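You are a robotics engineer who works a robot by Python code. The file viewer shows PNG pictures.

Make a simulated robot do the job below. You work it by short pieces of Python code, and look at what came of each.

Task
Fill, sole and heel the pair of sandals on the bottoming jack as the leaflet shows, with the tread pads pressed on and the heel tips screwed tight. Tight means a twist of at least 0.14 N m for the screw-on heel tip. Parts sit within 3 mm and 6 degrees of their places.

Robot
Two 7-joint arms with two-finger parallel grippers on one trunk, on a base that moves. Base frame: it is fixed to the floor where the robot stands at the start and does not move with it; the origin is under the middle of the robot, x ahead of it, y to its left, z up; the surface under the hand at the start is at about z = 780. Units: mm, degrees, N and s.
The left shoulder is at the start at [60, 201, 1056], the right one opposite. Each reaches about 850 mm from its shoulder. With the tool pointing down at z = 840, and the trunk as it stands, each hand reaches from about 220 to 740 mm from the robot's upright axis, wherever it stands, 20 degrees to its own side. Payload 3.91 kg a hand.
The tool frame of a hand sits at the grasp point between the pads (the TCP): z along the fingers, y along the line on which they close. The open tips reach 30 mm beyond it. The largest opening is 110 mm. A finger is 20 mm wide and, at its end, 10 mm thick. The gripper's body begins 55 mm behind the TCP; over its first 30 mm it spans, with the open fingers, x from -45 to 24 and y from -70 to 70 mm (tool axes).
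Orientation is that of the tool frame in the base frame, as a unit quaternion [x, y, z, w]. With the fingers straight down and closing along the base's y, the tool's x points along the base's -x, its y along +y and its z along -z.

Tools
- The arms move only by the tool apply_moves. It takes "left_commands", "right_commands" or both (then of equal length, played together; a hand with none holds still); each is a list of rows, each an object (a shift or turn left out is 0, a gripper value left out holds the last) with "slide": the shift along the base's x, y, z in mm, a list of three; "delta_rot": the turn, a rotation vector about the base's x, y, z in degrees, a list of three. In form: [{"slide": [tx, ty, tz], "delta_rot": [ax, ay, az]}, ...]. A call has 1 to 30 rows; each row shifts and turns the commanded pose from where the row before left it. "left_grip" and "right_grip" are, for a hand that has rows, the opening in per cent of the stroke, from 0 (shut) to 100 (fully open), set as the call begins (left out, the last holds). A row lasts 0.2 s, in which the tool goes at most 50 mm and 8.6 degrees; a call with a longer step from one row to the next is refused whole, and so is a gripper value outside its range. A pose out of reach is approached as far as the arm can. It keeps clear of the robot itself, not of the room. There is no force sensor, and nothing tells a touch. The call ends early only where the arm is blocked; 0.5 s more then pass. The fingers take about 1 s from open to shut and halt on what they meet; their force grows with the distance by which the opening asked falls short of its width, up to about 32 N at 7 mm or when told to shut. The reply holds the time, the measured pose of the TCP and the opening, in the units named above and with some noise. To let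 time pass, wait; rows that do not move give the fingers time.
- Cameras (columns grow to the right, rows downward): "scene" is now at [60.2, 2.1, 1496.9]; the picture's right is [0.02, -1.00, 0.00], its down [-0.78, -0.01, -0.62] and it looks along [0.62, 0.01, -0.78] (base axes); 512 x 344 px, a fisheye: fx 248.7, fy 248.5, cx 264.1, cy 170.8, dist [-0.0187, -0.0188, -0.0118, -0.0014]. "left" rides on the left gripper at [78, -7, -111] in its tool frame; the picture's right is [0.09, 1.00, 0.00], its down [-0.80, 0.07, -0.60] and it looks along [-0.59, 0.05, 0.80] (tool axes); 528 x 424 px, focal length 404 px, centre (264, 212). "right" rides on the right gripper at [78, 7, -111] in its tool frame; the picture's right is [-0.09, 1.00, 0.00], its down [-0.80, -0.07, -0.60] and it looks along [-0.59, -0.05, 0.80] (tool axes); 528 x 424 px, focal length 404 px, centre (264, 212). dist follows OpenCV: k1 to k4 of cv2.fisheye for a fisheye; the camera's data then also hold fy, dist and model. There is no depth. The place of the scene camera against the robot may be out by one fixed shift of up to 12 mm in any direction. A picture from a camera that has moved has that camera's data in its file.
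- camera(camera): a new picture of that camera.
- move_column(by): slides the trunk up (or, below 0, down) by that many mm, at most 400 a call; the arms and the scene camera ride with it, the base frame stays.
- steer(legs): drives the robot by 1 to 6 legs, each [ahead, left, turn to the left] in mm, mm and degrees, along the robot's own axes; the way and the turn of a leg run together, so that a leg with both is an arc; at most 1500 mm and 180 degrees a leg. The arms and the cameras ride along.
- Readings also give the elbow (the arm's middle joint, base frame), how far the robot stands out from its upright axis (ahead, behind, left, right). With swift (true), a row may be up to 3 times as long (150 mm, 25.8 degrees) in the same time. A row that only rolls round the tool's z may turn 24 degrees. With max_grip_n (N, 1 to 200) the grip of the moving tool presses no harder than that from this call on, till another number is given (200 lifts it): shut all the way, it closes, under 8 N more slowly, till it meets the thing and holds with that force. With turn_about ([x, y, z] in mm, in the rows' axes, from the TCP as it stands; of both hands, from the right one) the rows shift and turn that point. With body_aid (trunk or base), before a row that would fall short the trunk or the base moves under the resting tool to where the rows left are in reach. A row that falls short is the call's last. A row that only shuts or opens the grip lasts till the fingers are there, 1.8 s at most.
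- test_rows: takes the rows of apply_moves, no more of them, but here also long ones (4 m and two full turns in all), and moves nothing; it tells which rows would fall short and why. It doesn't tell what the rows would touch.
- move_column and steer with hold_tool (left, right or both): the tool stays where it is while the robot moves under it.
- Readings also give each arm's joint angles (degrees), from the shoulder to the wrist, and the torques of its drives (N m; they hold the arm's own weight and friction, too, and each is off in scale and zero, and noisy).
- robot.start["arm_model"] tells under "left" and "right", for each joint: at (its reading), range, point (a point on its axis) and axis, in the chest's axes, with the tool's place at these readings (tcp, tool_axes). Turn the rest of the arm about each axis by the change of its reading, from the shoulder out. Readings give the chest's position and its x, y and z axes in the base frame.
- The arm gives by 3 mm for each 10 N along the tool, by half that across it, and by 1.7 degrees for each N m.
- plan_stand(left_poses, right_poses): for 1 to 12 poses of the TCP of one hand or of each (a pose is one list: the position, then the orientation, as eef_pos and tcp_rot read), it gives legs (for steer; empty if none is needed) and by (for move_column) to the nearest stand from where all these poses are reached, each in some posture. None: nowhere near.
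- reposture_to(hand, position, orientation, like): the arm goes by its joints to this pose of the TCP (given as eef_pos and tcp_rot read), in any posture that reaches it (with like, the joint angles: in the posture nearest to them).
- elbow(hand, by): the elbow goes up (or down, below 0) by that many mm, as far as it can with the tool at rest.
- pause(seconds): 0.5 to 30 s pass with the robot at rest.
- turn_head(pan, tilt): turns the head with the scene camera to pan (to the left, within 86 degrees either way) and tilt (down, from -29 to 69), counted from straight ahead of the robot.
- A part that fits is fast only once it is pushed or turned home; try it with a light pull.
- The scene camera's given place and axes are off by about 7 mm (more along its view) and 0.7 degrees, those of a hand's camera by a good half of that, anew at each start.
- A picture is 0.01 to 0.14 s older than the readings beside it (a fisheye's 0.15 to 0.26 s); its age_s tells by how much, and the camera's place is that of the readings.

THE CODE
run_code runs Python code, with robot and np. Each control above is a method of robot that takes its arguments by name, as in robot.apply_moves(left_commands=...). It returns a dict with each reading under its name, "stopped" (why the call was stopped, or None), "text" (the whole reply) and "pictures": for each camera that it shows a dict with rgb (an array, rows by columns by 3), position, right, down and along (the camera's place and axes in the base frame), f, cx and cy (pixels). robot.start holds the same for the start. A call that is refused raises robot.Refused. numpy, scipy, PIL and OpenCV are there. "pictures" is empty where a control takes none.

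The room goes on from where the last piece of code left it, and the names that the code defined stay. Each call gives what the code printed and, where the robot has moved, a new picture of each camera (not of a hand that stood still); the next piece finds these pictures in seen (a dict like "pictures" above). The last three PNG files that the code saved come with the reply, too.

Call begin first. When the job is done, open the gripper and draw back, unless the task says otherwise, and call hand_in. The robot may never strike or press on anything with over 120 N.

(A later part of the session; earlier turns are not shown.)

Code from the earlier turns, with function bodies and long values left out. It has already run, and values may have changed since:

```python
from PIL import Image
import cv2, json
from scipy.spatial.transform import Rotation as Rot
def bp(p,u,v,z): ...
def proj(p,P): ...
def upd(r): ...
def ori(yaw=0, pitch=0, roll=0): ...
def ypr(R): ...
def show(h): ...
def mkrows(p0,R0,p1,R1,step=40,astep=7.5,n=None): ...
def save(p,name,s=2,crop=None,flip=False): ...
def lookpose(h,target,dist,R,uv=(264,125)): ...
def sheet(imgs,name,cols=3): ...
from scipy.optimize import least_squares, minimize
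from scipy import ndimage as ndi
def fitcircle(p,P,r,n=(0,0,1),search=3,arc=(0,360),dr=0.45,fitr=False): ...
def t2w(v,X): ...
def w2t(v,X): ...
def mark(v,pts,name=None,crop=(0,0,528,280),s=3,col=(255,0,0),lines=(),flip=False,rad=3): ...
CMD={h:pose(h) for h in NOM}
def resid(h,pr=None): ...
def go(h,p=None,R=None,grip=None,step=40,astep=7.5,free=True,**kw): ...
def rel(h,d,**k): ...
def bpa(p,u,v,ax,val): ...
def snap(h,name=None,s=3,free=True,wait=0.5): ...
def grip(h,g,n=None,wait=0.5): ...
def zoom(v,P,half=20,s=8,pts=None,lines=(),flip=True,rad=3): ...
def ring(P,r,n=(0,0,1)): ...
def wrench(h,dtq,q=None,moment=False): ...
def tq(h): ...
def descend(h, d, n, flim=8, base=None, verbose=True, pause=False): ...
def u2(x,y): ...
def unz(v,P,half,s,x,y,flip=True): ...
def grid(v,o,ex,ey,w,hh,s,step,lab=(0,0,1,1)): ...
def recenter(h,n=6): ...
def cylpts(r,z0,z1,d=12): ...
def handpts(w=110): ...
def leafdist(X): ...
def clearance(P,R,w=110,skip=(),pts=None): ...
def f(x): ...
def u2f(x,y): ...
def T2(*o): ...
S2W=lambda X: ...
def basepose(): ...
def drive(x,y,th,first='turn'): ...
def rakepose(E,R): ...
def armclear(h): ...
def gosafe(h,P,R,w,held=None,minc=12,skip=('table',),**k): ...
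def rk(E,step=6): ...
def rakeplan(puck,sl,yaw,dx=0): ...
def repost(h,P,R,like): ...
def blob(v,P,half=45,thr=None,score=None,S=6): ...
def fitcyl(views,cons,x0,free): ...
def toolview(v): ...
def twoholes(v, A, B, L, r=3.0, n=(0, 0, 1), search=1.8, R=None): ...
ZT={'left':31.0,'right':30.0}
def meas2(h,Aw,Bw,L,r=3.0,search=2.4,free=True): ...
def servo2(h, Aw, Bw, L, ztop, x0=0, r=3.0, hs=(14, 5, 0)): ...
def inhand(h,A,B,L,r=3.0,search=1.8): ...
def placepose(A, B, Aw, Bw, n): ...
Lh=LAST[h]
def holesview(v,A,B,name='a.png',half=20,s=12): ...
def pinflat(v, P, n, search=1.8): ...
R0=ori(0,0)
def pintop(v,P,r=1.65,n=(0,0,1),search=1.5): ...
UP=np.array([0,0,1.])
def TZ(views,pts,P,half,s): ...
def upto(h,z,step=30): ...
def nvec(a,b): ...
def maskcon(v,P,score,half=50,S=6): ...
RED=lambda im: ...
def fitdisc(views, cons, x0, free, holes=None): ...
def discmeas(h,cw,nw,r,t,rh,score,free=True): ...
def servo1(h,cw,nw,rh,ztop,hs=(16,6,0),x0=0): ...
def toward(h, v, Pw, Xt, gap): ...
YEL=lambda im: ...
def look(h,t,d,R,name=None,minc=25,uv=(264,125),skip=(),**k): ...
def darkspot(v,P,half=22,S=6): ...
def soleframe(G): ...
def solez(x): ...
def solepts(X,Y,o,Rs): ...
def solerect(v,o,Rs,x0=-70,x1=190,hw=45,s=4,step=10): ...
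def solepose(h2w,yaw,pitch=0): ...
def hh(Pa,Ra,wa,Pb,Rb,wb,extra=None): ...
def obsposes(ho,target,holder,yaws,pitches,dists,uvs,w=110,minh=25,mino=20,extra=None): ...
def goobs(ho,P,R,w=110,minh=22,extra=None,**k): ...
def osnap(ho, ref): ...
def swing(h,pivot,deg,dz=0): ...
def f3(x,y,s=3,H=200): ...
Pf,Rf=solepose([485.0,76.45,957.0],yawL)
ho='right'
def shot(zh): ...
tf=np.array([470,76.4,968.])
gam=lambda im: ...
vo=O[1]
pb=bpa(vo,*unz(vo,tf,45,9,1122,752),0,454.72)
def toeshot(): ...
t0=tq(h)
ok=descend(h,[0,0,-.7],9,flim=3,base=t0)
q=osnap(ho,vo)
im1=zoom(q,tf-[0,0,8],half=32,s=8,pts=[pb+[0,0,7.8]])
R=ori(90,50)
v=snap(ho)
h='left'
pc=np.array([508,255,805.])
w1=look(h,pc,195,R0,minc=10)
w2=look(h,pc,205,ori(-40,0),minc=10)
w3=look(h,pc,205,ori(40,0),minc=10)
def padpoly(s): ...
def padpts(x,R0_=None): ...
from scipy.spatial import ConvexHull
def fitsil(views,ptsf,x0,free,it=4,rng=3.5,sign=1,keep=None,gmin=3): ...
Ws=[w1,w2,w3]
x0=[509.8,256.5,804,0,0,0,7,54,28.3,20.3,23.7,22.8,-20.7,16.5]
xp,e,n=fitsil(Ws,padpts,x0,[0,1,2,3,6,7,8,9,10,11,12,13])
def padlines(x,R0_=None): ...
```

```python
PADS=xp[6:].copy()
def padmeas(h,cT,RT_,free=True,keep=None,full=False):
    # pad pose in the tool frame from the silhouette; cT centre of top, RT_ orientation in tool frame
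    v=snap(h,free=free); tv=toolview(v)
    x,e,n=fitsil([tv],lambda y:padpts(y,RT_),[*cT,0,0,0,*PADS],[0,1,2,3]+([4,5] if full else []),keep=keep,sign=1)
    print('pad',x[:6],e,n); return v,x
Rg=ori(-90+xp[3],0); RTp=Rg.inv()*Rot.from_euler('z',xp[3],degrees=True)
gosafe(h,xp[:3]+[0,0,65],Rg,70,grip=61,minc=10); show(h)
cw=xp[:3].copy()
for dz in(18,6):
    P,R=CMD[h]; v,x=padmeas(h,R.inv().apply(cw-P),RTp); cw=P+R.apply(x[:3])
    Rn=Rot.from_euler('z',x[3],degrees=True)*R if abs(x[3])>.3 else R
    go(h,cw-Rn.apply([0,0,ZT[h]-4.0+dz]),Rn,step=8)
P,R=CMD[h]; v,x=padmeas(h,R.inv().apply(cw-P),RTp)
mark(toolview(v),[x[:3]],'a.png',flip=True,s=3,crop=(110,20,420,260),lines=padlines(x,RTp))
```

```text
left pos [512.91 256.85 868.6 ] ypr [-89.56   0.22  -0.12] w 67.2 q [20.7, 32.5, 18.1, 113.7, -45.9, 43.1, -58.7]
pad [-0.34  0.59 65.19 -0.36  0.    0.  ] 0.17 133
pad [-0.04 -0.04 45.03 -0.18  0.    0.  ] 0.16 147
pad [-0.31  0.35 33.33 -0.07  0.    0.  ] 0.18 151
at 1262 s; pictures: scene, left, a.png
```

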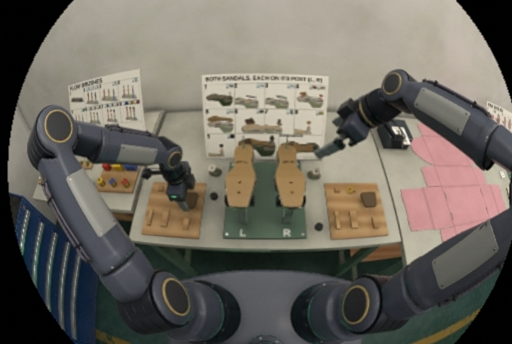

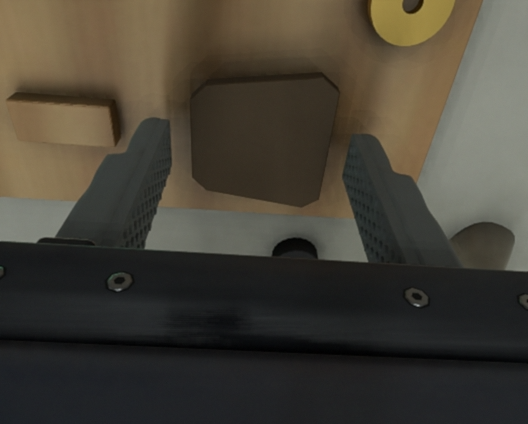

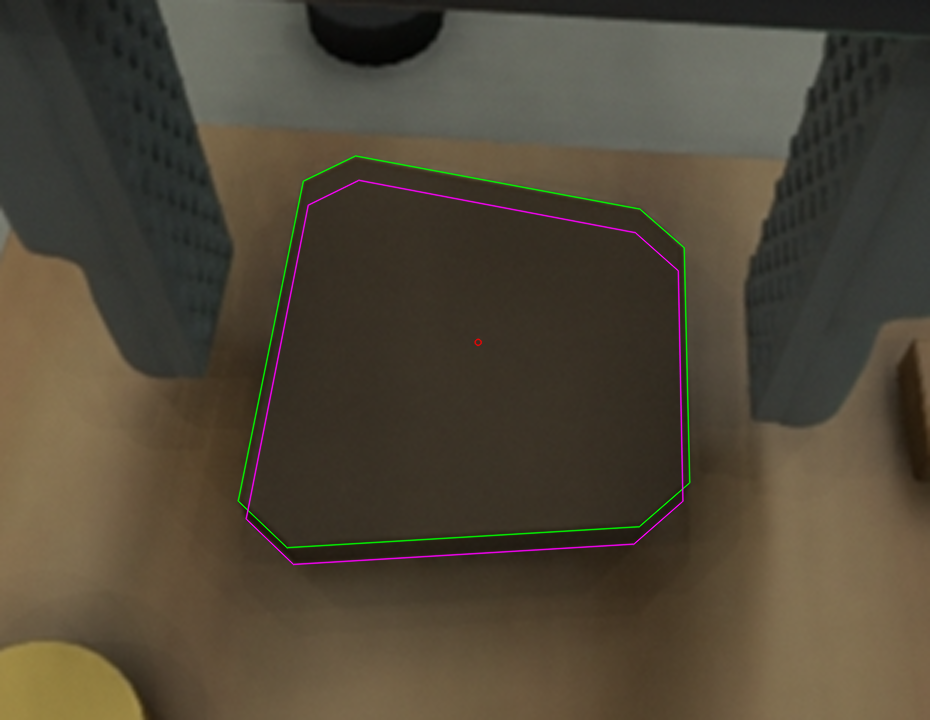

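```python
P,R=CMD[h]; go(h,P+R.apply(x[:3]-[0,0,27.0]),R,step=4)
v,x=padmeas(h,[0,0,27],RTp)
print(grip(h,0,n=7,wait=1.2)); print(grip(h,0,n=20,wait=.6))
rel(h,[0,0,15],step=6)
keepS=lambda iv,X:abs(X[0])>19.5
v,xh=padmeas(h,x[:3],RTp,keep=keepS)
mark(toolview(v),[xh[:3]],'a.png',flip=True,s=3,crop=(110,20,420,260),lines=padlines(xh,RTp))
```

```text
pad [-0.44 -0.16 26.64 -0.01  0.    0.  ] 0.15 136
55.0
54.5
pad [ 0.09  0.11 26.91 -0.32  0.    0.  ] 0.1 76
at 1268 s; pictures: scene, left, a.png
```

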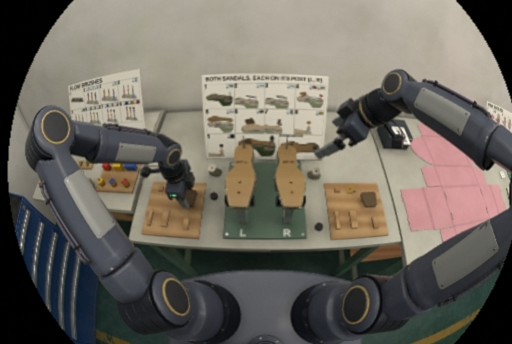

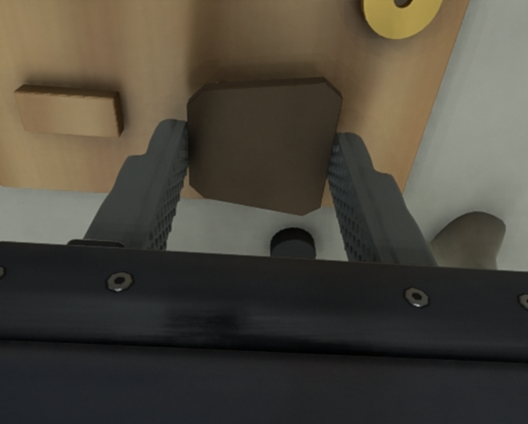

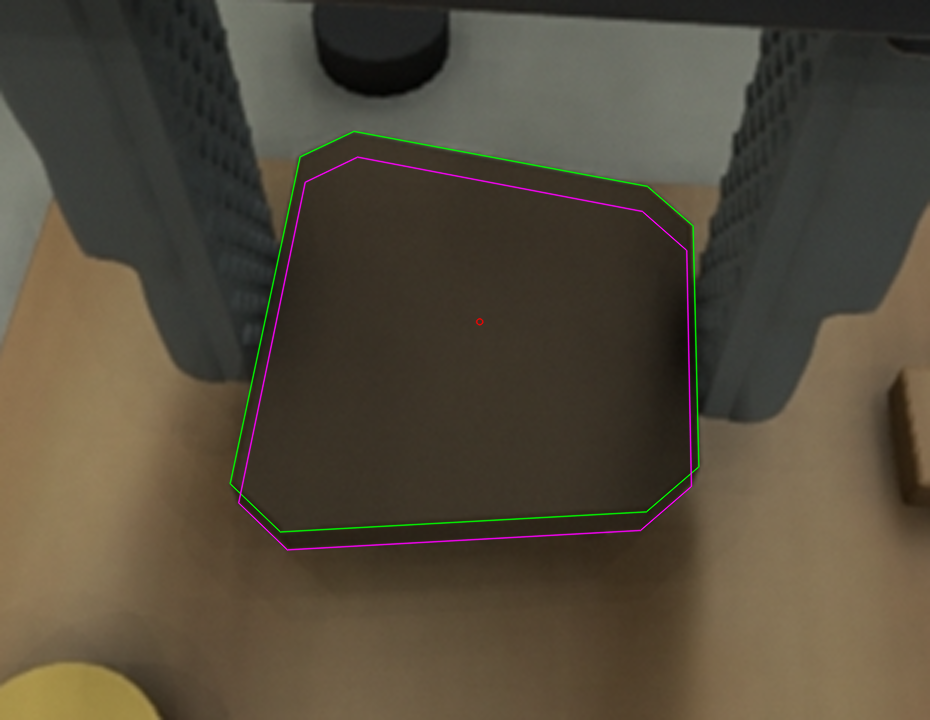

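```python
heldP=padpts(xh,RTp)
upto(h,1040)
Rv=ori(-90,55); Pv=np.array([500,90,1090.])
goobs(h,Pv,Rv,w=55,minh=30)
vh=snap(h); cu_=t2w(vh,xh[:3]+[0,0,6.3])
R=ori(90,62); print(goobs('right',lookpose('right',cu_,215,R,(264,100)),R,extra=heldP,minh=20)); vo=snap('right')
Xw=t2w(vh,heldP)
im=zoom(vo,cu_,half=70,s=7,pts=[cu_],lines=[Xw[list(range(8,16))+[8]]]); Image.fromarray(gam(im)).save('a.png')
```

```text
45.3
at 1275 s; pictures: scene, right, left, a.png
```

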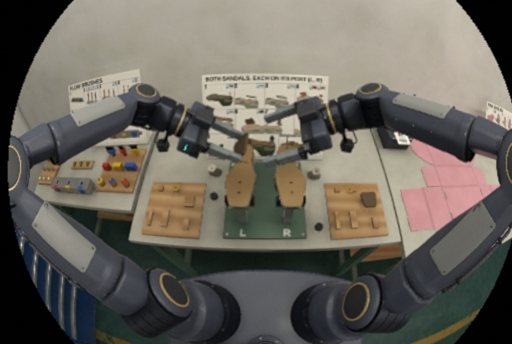

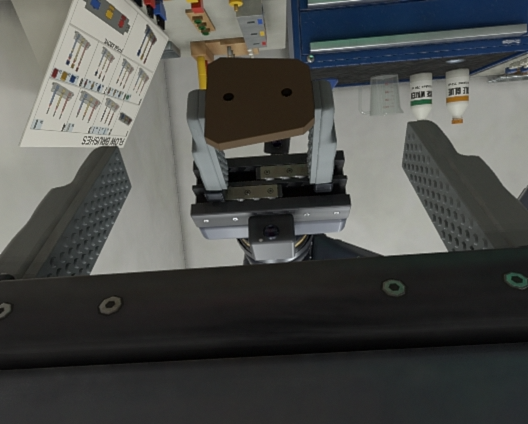

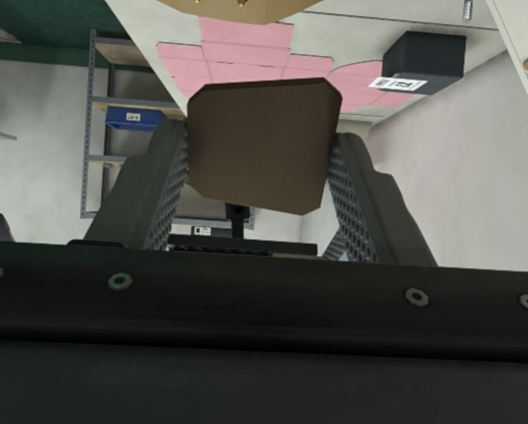

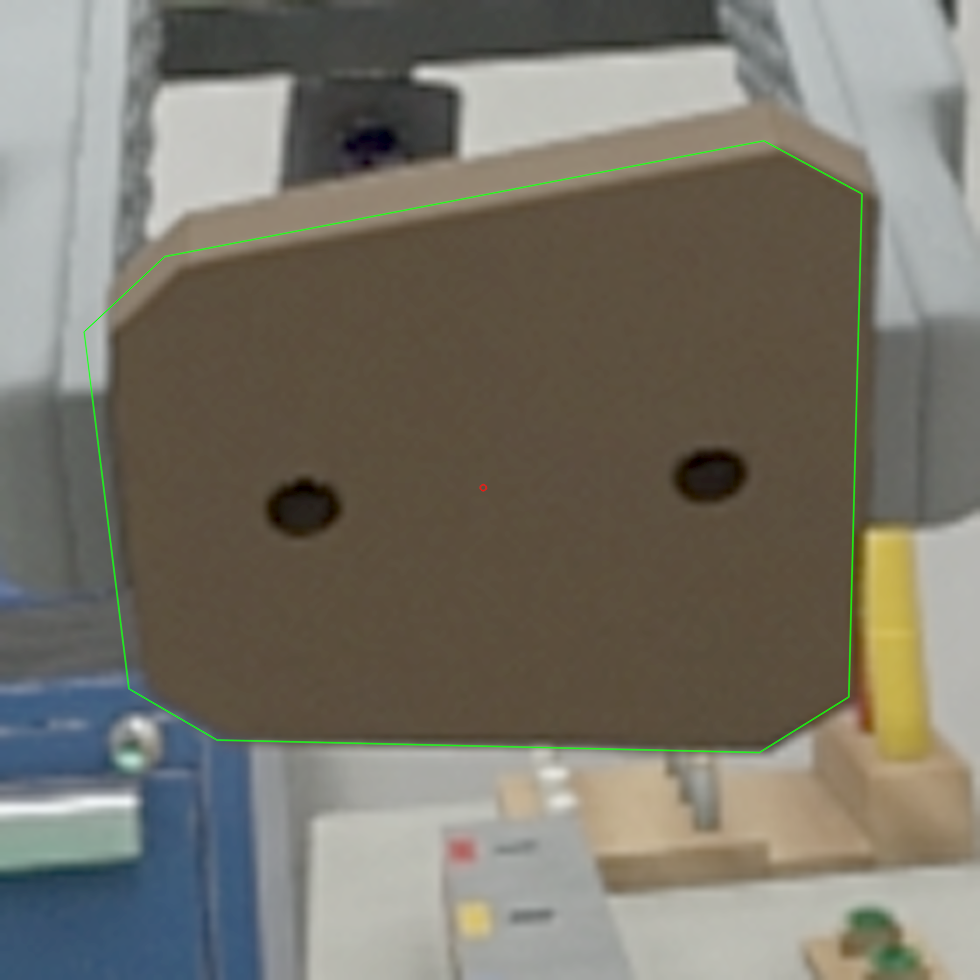

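```python
RWp=vh['tool'][1]*RTp
cs=[(181,268),(112,333),(150,690),(232,742),(768,750),(861,698),(878,203),(780,150)]
order=[2,3,4,5,6,7,0,1]
pp=padpoly(PADS[1:])
U=np.array([unz(vo,cu_,70,7,*c) for c in cs]); Hs=np.array([darkspot(vo,bp(vo,*unz(vo,cu_,70,7,*c),cu_[2]),half=10) if False else unz(vo,cu_,70,7,*c) for c in[(303,507),(710,475)]])
X0=padpts(np.array([*t2w(vh,xh[:3]),0,0,0,*PADS]),RWp)[8:]; idx=[int(np.argmin(np.linalg.norm(proj(vo,X0)-u,axis=1))) for u in U]; print(idx)
def f(p):
    y=np.array([*p[:6],*PADS]); X=padpts(y,RWp)[8:]; R=RWp*Rot.from_euler('ZYX',p[3:6],degrees=True)
    H=p[:3]+R.apply([[p[6]-p[8]/2,p[7],-PADS[0]],[p[6]+p[8]/2,p[7]+p[9],-PADS[0]]])
    return np.r_[(proj(vo,X[idx])-U).ravel(),(proj(vo,H)-Hs).ravel(),p[3:6]*.5]
s=least_squares(f,[*t2w(vh,xh[:3]),0,0,0,0,0,30,0]); print(s.x,s.fun.round(1))
R=RWp*Rot.from_euler('ZYX',s.x[3:6],degrees=True)
for sg in(-1,1): print(fitcircle(vo,s.x[:3]+R.apply([s.x[6]+sg*15,s.x[7],-PADS[0]]),2.65,R.apply([0,0,1]),search=1,fitr=True))
Image.fromarray(gam(grid(vo,s.x[:3]+R.apply([-35,-35,-PADS[0]]),R.apply([1,0,0]),R.apply([0,1,0]),70,70,12,5,lab=(-35,-35,1,1)))).save('a.png')
```

```text
[5, 4, 3, 2, 1, 0, 7, 6]
[ 501.26   70.45 1073.85   -0.1    -0.19    0.29    0.54    0.05   30.11   -0.03] [-0.9  0.6  0.8 -0.7  0.3  0.1 -0.3  0.3 -0.3 -0.3  0.3  0.1  0.2  0.1 -0.  -0.   0.   0.   0.   0.  -0.  -0.1  0.1]
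(array([ 486.71,   65.47, 1070.08]), np.float64(2.7815811261875805), np.float64(7.282988671522352))
(array([ 516.84,   65.36, 1070.18]), np.float64(2.7320415916499017), np.float64(7.374221133986976))
at 1275 s; pictures: a.png
```

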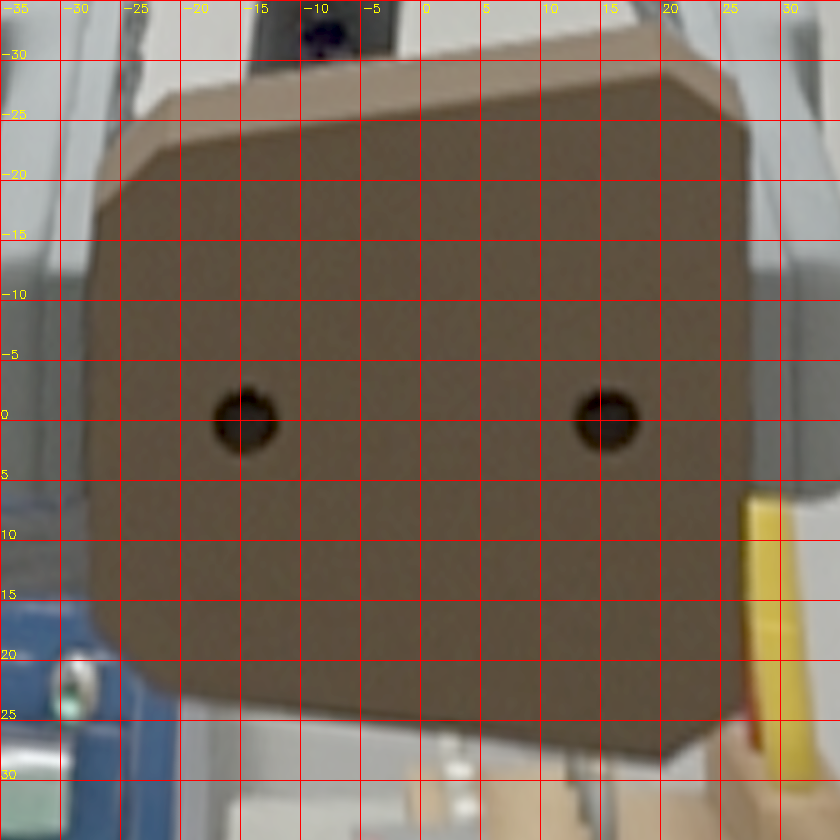

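```python
go('right',np.array([500,-120,1100.]),ori(90,50))
Rpp=RTp*Rot.from_euler('z',xh[3]*0.5,degrees=True)
Au=xh[:3]+Rpp.apply([-14.5,0,-6.3]); Bu=xh[:3]+Rpp.apply([15.5,0,-6.3]); print(Au,Bu)
Pp,Rp=placepose(Au,Bu,Lh['f1'],Lh['f2'],UP); print(Pp,ypr(Rp))
gosafe(h,Pp+[0,0,50],Rp,55)
go(h,Pp+[0,-33,4],Rp,step=12)
v0=snap(h); tv=toolview(v0)
pins=[pintop(v0,Lh[k],1.5) for k in('f1','f2')]; print(pins,v0['res'])
a=twoholes(tv,w2t(v0,Lh['f1']-[0,0,3.7]),w2t(v0,Lh['f2']-[0,0,3.7]),30,3.4); print([t2w(v0,x) for x in a[:2]])
sheet([zoom(v0,p[0],half=16,s=14,lines=[ring(p[0],1.5),ring(p[0]-[0,0,1.5],2.5)]) for p in pins],'a.png',2)
tf=np.array([470,76.4,962.])
res=obsposes('right',tf,[(Pp+[0,0,dz],Rp) for dz in(-4,10)],(90,60,30),(55,60,63),(220,250,280),[(264,100),(264,70)],extra=heldP,minh=18)
for r in res: print(r, robot.test_rows(right_commands=mkrows(*CMD['right'],r[-1],ori(r[0],r[1]),n=1))['text'][:60])
```

```text
[  0.13 -14.39  33.21] [ 0.05 15.61 33.21]
[469.19  76.28 994.71] [-89.55  -0.     0.  ]
[(array([454.27,  75.99, 961.5 ]), np.float64(6.937191717488352)), (array([483.98,  76.08, 961.5 ]), np.float64(7.912080601074369))] [ 1.41 -0.12 -0.59 -0.02 -0.1  -0.12]
[array([453.83,  75.44, 957.24]), array([483.83,  75.6 , 957.29])]
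(90, 55, 220, (264, 100), 37, (32.8, 'lastL'), 76, -92, 21, array([ 468.66,    0.68, 1015.78])) every row is in reach
(90, 55, 250, (264, 100), 58, (36.0, 'lastR'), 76, -92, 21, array([ 467.66,  -28.39, 1023.11])) every row is in reach
(90, 55, 280, (264, 100), 73, (43.0, 'lastR'), 76, -92, 21, array([ 466.66,  -57.47, 1030.44])) every row is in reach
(90, 60, 220, (264, 100), 40, (29.9, 'lastL'), 81, -92, 21, array([ 468.66,   -3.72, 1008.98])) every row is in reach
(90, 60, 250, (264, 100), 64, (28.1, 'lastR'), 81, -92, 21, array([ 467.66,  -33.32, 1013.75])) every row is in reach
(90, 60, 280, (264, 100), 80, (32.9, 'lastR'), 81, -92, 21, array([ 466.66,  -62.92, 1018.51])) every row is in reach
(90, 63, 220, (264, 100), 42, (28.3, 'lastL'), 84, -92, 21, array([ 468.66,   -6.07, 1004.72])) every row is in reach
(90, 63, 250, (264, 100), 67, (23.4, 'lastR'), 84, -92, 21, array([ 467.66,  -35.88, 1007.93])) every row is in reach
(90, 63, 280, (264, 100), 85, (26.6, 'lastR'), 84, -92, 21, array([ 466.66,  -65.69, 1011.14])) every row is in reach
(60, 55, 220, (264, 100), 31, (29.9, 'lastR'), 76, -122, 7, array([ 430.98,   11.5 , 1015.78])) every row is in reach
(60, 55, 250, (264, 100), 44, (35.7, 'lastR'), 76, -122, 7, array([ 415.58,  -13.18, 1023.11])) every row is in reach
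(60, 55, 280, (264, 100), 62, (43.0, 'lastR'), 76, -122, 7, array([ 400.17,  -37.86, 1030.44])) every row is in reach
(60, 60, 220, (264, 100), 33, (24.5, 'lastR'), 81, -122, 7, array([ 428.78,    7.69, 1008.98])) every row is in reach
(60, 60, 250, (264, 100), 51, (28.1, 'lastR'), 81, -122, 7, array([ 413.11,  -17.45, 1013.75])) every row is in reach
(60, 60, 280, (264, 100), 70, (32.9, 'lastR'), 81, -122, 7, array([ 397.45,  -42.59, 1018.51])) every row is in reach
(60, 63, 220, (264, 100), 34, (21.2, 'lastR'), 84, -122, 7, array([ 427.61,    5.65, 1004.72])) every row is in reach
(60, 63, 250, (264, 100), 56, (23.4, 'lastR'), 84, -122, 7, array([ 411.84,  -19.67, 1007.93])) every row is in reach
(60, 63, 280, (264, 100), 75, (26.6, 'lastR'), 84, -122, 7, array([ 396.06,  -44.98, 1011.14])) right hand would fall short: row 1 (row 1: joint 4 at its en
(30, 55, 220, (264, 100), 31, (29.2, 'lastR'), 76, -152, 2, array([ 403.76,   39.7 , 1015.78])) every row is in reach
(30, 55, 250, (264, 100), 48, (35.7, 'lastR'), 76, -152, 2, array([ 378.08,   26.03, 1023.11])) every row is in reach
(30, 55, 280, (264, 100), 66, (43.9, 'lastR'), 76, -152, 2, array([ 352.4 ,   12.36, 1030.44])) every row is in reach
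(30, 60, 220, (264, 100), 32, (24.0, 'lastR'), 81, -152, 4, array([ 399.95,   37.5 , 1008.98])) every row is in reach
(30, 60, 250, (264, 100), 55, (28.1, 'lastR'), 81, -152, 4, array([ 373.81,   23.57, 1013.75])) right hand would fall short: row 1 (row 1: joint 4 at its en
(30, 60, 280, (264, 100), 74, (34.9, 'lastR'), 81, -152, 4, array([ 347.67,    9.63, 1018.51])) right hand would fall short: row 1 (row 1: joint 4 at its en
(30, 63, 220, (264, 100), 34, (20.8, 'lastR'), 84, -152, 3, array([ 397.91,   36.33, 1004.72])) every row is in reach
(30, 63, 250, (264, 100), 58, (23.4, 'lastR'), 84, -152, 3, array([ 371.6 ,   22.29, 1007.93])) right hand would fall short: row 1 (row 1: joint 4, 7 at its
(30, 63, 280, (264, 100), 78, (29.6, 'lastR'), 84, -152, 3, array([ 345.28,    8.25, 1011.14])) right hand would fall short: row 1 (row 1: joint 4 at its en
at 1281 s; pictures: scene, right, left, a.png
```

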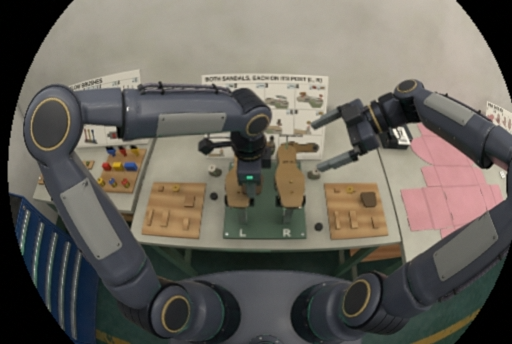

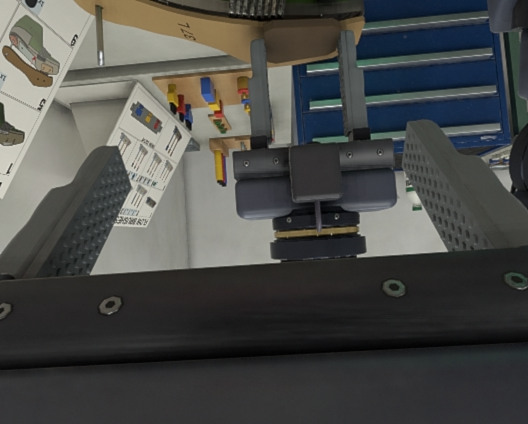

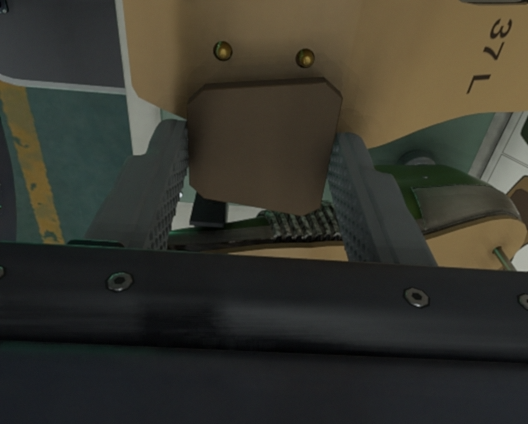

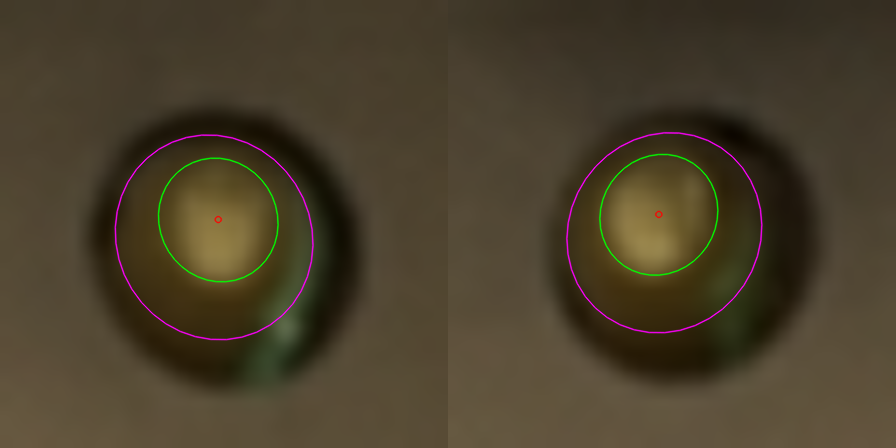

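```python
pm=(pins[0][0]+pins[1][0])/2
P1=toward(h,v0,pm,(Au+Bu)/2,0); print(P1,Pp)
go(h,P1+[0,0,4],step=8); v1=snap(h)
# where the pins should be in the tool frame now -> put the camera at its commanded offset from v0
tp=(v0['tool'][0]+(v1['cmd'][0]-v0['cmd'][0]),v0['tool'][1])
tv=toolview(v1); q=dict(tv); q.pop('_f',None); q['position']=tp[0]+tp[1].apply(tv['position'])
for k in('right','down','along'): q[k]=tp[1].apply(tv[k])
oS=np.array([483.83,75.6,957.3]); I=Rot.identity()
sheet([solerect(x,oS,I,x0=-70,x1=90,hw=50,s=6) for x in(v0,q)],'a.png',2)
R=ori(90,62); print(goobs('right',lookpose('right',tf,225,R,(264,100)),R,extra=heldP,minh=20)); vo=snap('right')
Image.fromarray(gam(zoom(vo,tf,half=65,s=8,pts=[Lh['f1'],Lh['f2']]))).save('b.png')
```

```text
[467.75  76.01 994.99] [469.19  76.28 994.71]
45.4
at 1284 s; pictures: scene, right, left, a.png, b.png
```

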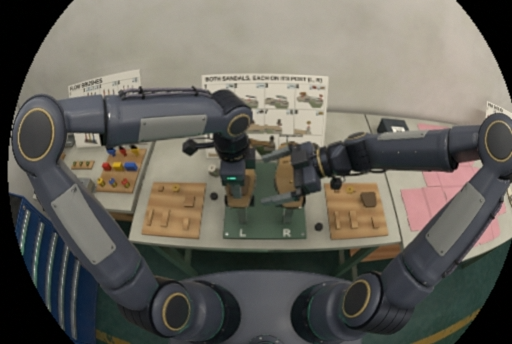

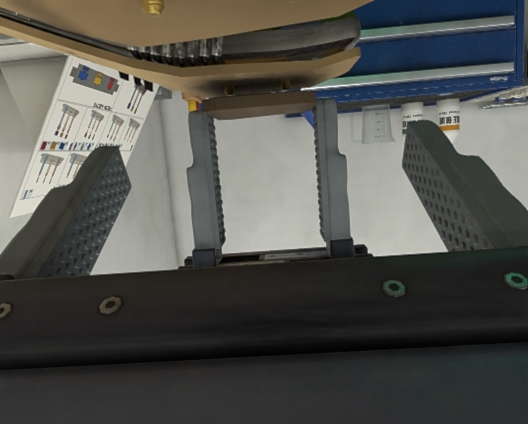

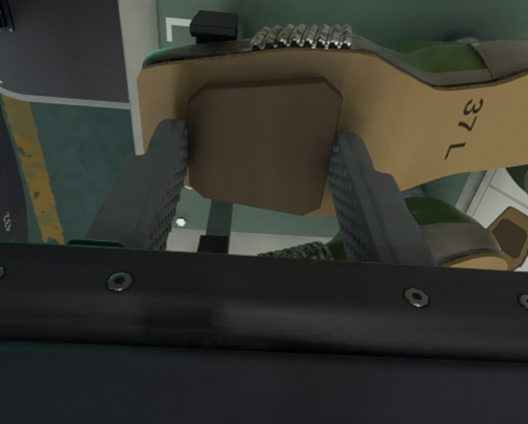

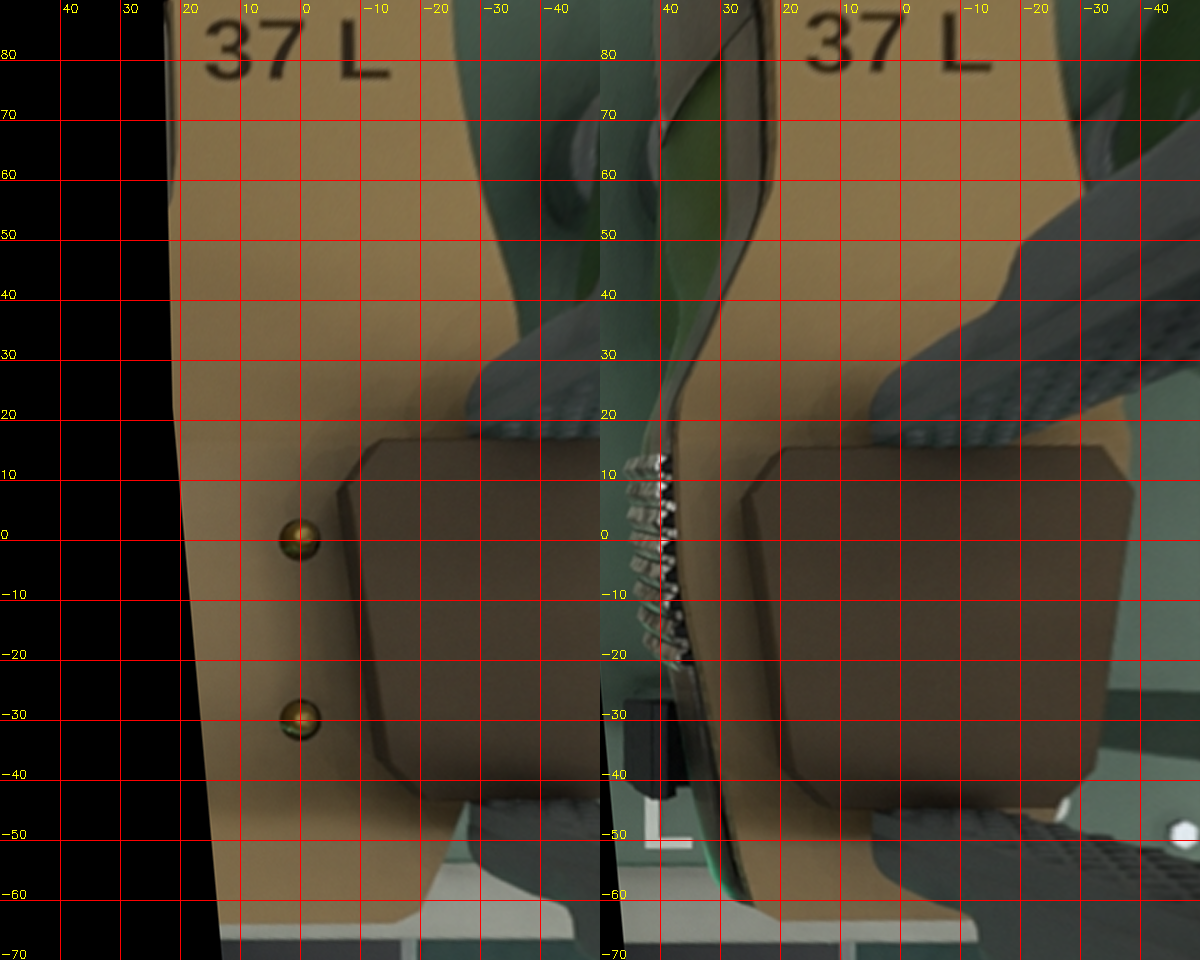

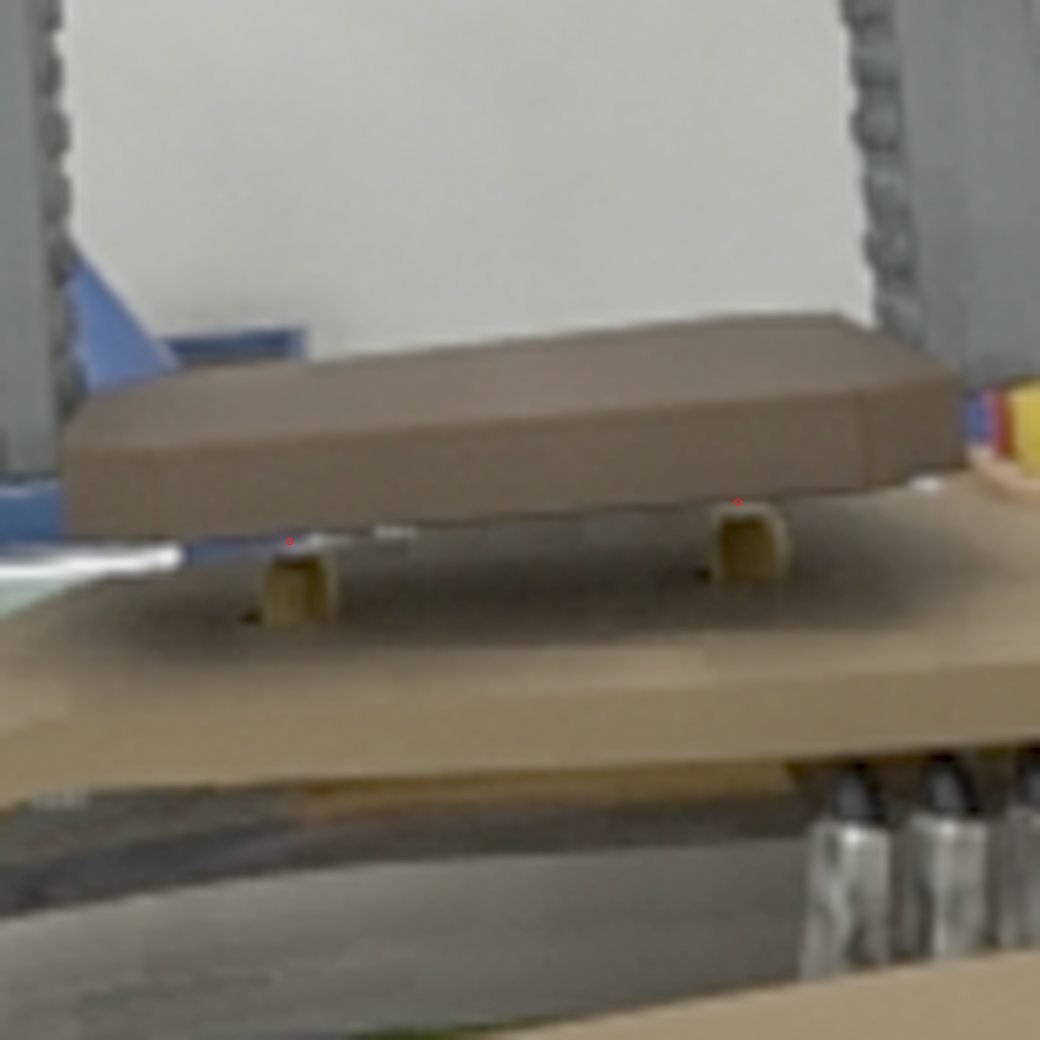

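```python
rel(h,[0.4,-0.2,-2],step=2); t0=tq(h); ims=[]
def padshot():
    upd(robot.pause(seconds=.5)); q=osnap(ho,vo); u=proj(q,tf)[0].round().astype(int); ims.append(gam(mark(q,[],crop=(u[0]-70,u[1]-22,u[0]+70,u[1]+22),s=7,flip=True)))
ho='right'
ok=descend(h,[0,0,-.7],4,flim=6,base=t0); padshot()
if ok: ok=descend(h,[0,0,-.7],3,flim=6,base=t0); padshot()
if ok: ok=descend(h,[0,0,-.7],3,flim=6,base=t0); padshot()
sheet(ims,'a.png',1)
```

```text
[468.15  75.81 996.29] res [ 0.45 -0.54  0.41] F [-0.1  0.3  0.4]
[468.15  75.81 995.59] res [ 1.5   1.09 -1.79] F [-0.4  0.4  0.9]
[468.15  75.81 994.89] res [ 1.42  1.44 -0.09] F [-0.4  0.6  1.6]
[468.15  75.81 994.19] res [1.39 1.35 0.51] F [0.1 0.3 0.1]
[468.15  75.81 993.49] res [ 1.26  0.75 -0.19] F [-0.4  0.5  1.9]
[468.15  75.81 992.79] res [1.06 0.51 0.21] F [-0.3  0.4  1.1]
[468.15  75.81 992.09] res [ 0.63 -0.07 -0.59] F [-0.6  0.6  1.9]
[468.15  75.81 991.39] res [1.9  0.19 0.71] F [ 0.2 -1.   0.5]
[468.15  75.81 990.69] res [-0.45  1.3   0.21] F [ 1.5 -1.9  1.8]
[468.15  75.81 989.99] res [-0.39  1.17  0.71] F [ 0.7 -0.4  1.4]
at 1291 s; pictures: scene, left, a.png
```

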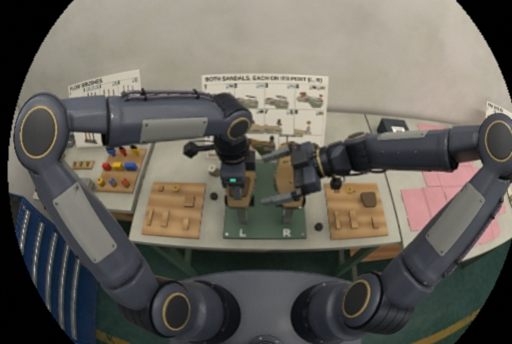

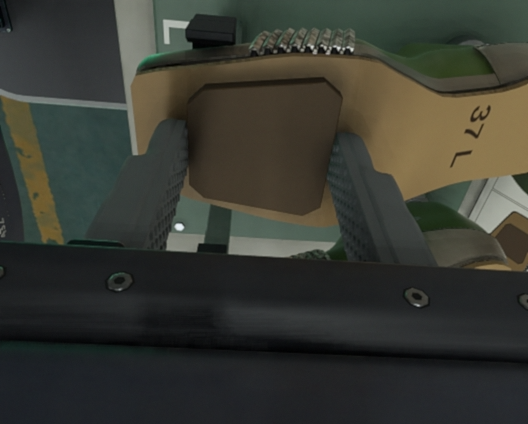

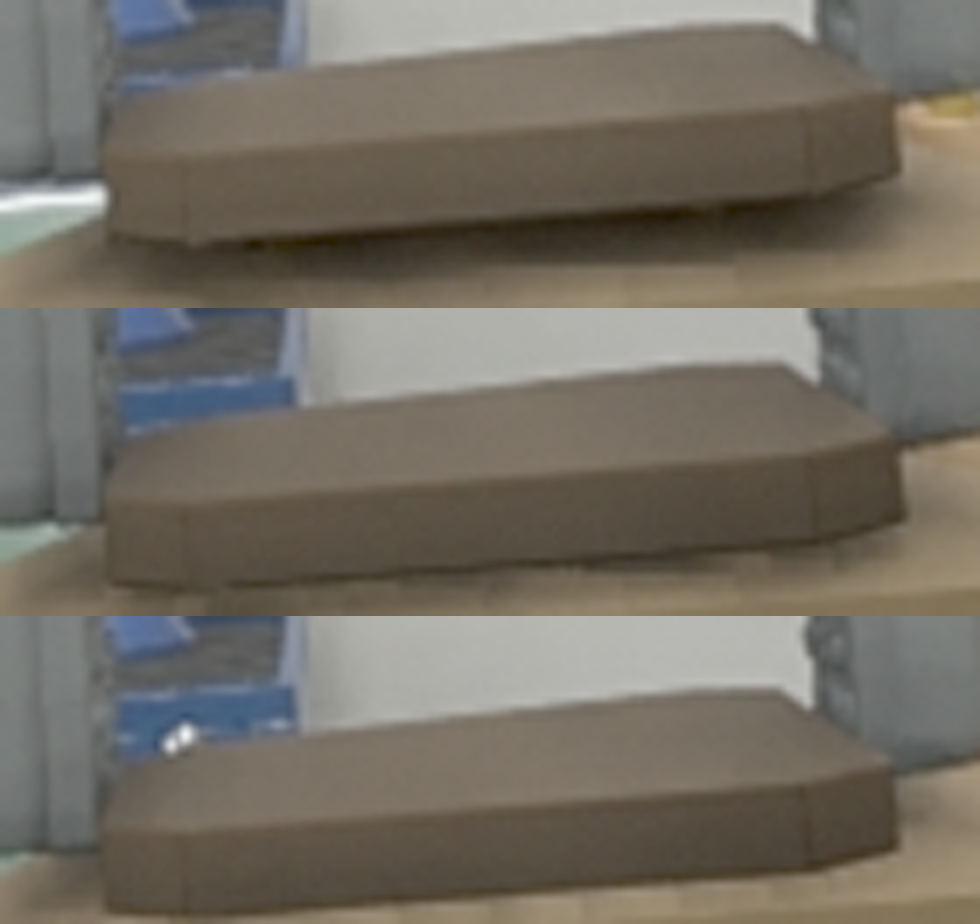

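```python
ims=[]; padshot()
for k in range(3):
    ok=descend(h,[0,0,-.8],3,flim=20,base=t0); padshot()
    if not ok: break
sheet(ims,'a.png',1)
```

```text
[468.15  75.81 989.19] res [0.58 0.91 0.61] F [0.5 0.5 8. ]
[468.15  75.81 988.39] res [-0.29  0.6   1.91] F [-1.  -0.9 11. ]
[468.15  75.81 987.59] res [-0.29  0.6   2.71] F [-1.6 -0.2 14.7]
[468.15  75.81 986.79] res [-0.29  0.6   3.51] F [-2.2  0.2 18.3]
[468.15  75.81 985.99] res [-0.29  0.6   4.31] F [-2.4  0.6 21.1]
at 1295 s; pictures: scene, a.png
```

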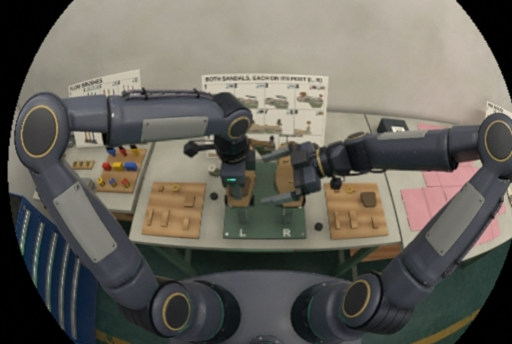

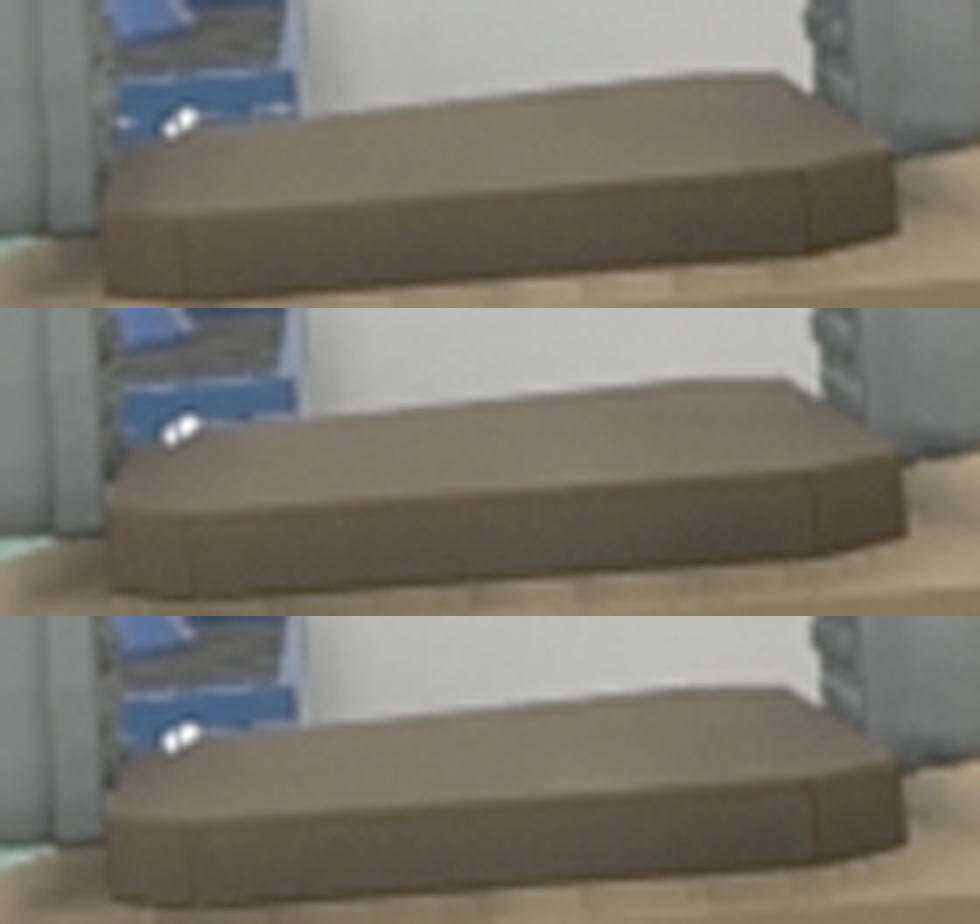

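```python
ims=[]
def padshot(dy=0):
    upd(robot.pause(seconds=.5)); q=osnap(ho,vo); u=proj(q,tf)[0].round().astype(int); ims.append(gam(mark(q,[],crop=(u[0]-70,u[1]-38,u[0]+70,u[1]+14),s=7,flip=True)))
rel(h,[0,0,4.3],step=1.5,free=False); padshot(); print(CMD[h][0],resid(h)[:3],wrench(h,tq(h)-t0))
for k in range(4):
    rel(h,[0,0,0.7],free=False); upd(robot.pause(seconds=.5)); F=wrench(h,tq(h)-t0); print(CMD[h][0],resid(h)[:3],F)
    if F[2]<-6: break
padshot()
sheet(ims,'a.png',1)
```

```text
[468.15  75.81 990.29] [-0.29  0.6   0.01] [-0.09 -1.72  5.33]
[468.15  75.81 990.99] [-0.29  0.6  -0.69] [ 0.51 -2.3   2.6 ]
[468.15  75.81 991.69] [-0.26  0.69 -1.39] [ 0.95 -2.74 -0.61]
[468.15  75.81 992.39] [-0.26  0.69 -2.09] [ 0.79 -2.56 -0.38]
[468.15  75.81 993.09] [-0.22  0.79 -2.69] [ 1.28 -3.12 -3.47]
at 1300 s; pictures: scene, a.png
```

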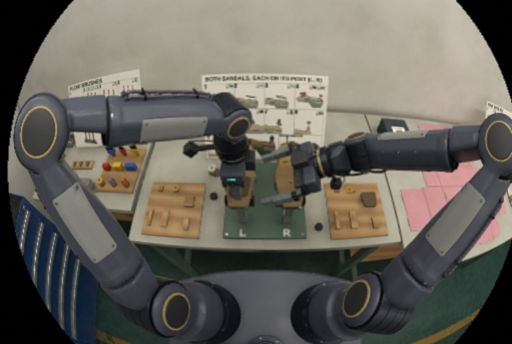

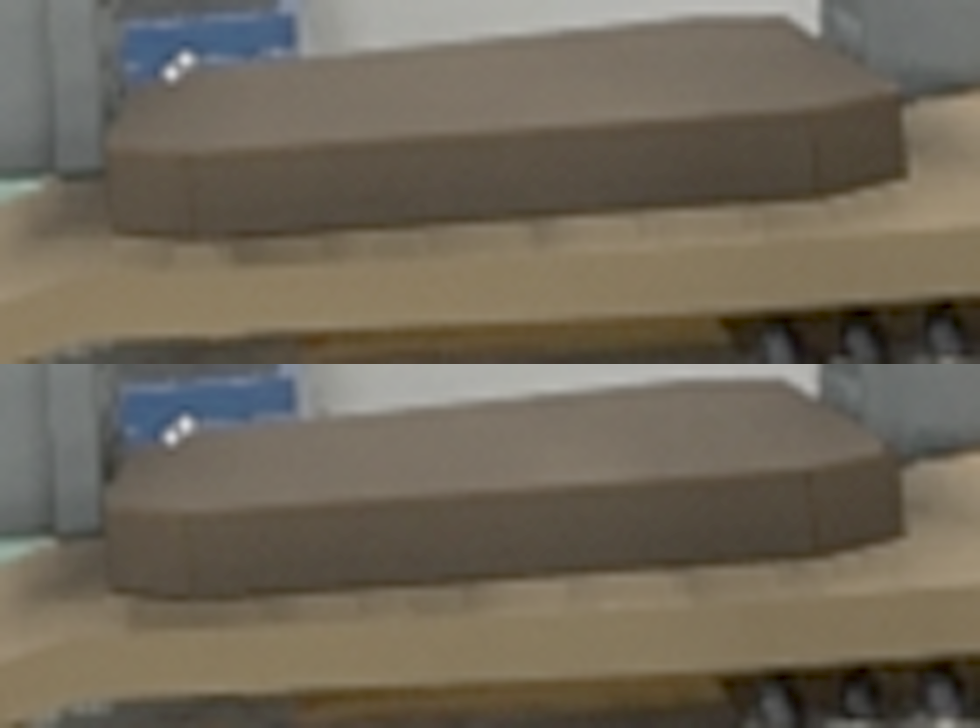

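```python
ims=ims[:1]
for k in range(3):
    rel(h,[0,0,0.6],free=False); upd(robot.pause(seconds=.5)); F=wrench(h,tq(h)-t0); print(CMD[h][0],resid(h)[:3],F)
    if F[2]<-7: break
padshot()
sheet(ims,'a.png',1)
```

```text
[468.15  75.81 993.69] [ 0.06  0.68 -2.99] [ 1.68 -0.42 -7.83]
at 1301 s; pictures: scene, a.png
```

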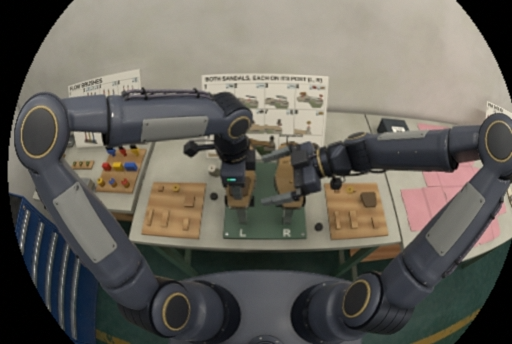

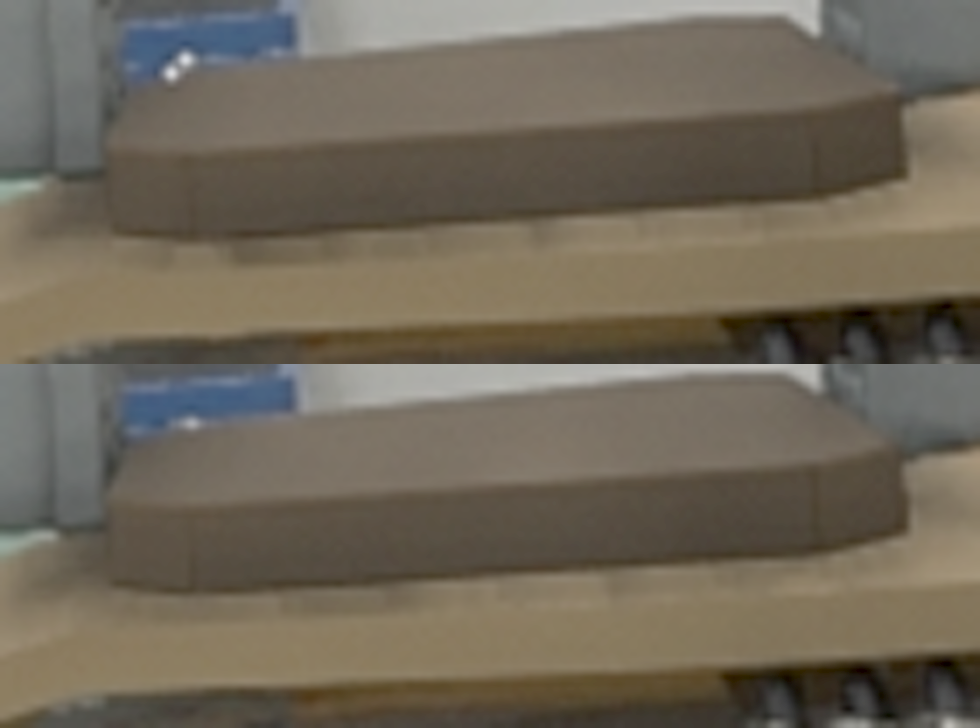

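```python
rel(h,[0,0,-4.5],step=1.5,free=False); print(wrench(h,tq(h)-t0)); rel(h,[0,0,1.3],free=False)
print(grip(h,58,n=200)); rel(h,[0,0,12],step=5); ims=[]; padshot()
Ptop=CMD[h][0].copy(); print(grip(h,12,wait=1))
rel(h,[0,0,-6],step=3); t1=tq(h)
ok=descend(h,[0,0,-1.2],12,flim=33,base=t1); padshot()
go(h,Ptop+[0,0,10],step=5); padshot()
sheet(ims,'a.png',1)
```

```text
[-0.21 -0.81  3.95]
63.7
13.0
[468.15  75.81 995.29] res [-0.27  0.38 -0.19] F [-0.2 -0.   1.1]
[468.15  75.81 994.09] res [ 1.24  1.51 -0.59] F [-0.   0.1  1.8]
[468.15  75.81 992.89] res [1.33 1.48 0.61] F [-0.8  1.5  7.4]
[468.15  75.81 991.69] res [1.33 1.48 1.71] F [-1.2  2.  10.7]
[468.15  75.81 990.49] res [1.29 1.38 2.91] F [-1.8  2.6 13.6]
[468.15  75.81 989.29] res [1.29 1.38 4.11] F [-2.4  3.3 19.6]
[468.15  75.81 988.09] res [1.29 1.38 5.31] F [-3.5  4.  23.8]
[468.15  75.81 986.89] res [1.29 1.38 6.51] F [-3.5  4.5 27.1]
[468.15  75.81 985.69] res [1.29 1.38 7.71] F [-3.7  4.9 30. ]
[468.15  75.81 984.49] res [1.29 1.38 8.91] F [-3.9  5.3 33.1]
at 1314 s; pictures: scene, left, a.png
```

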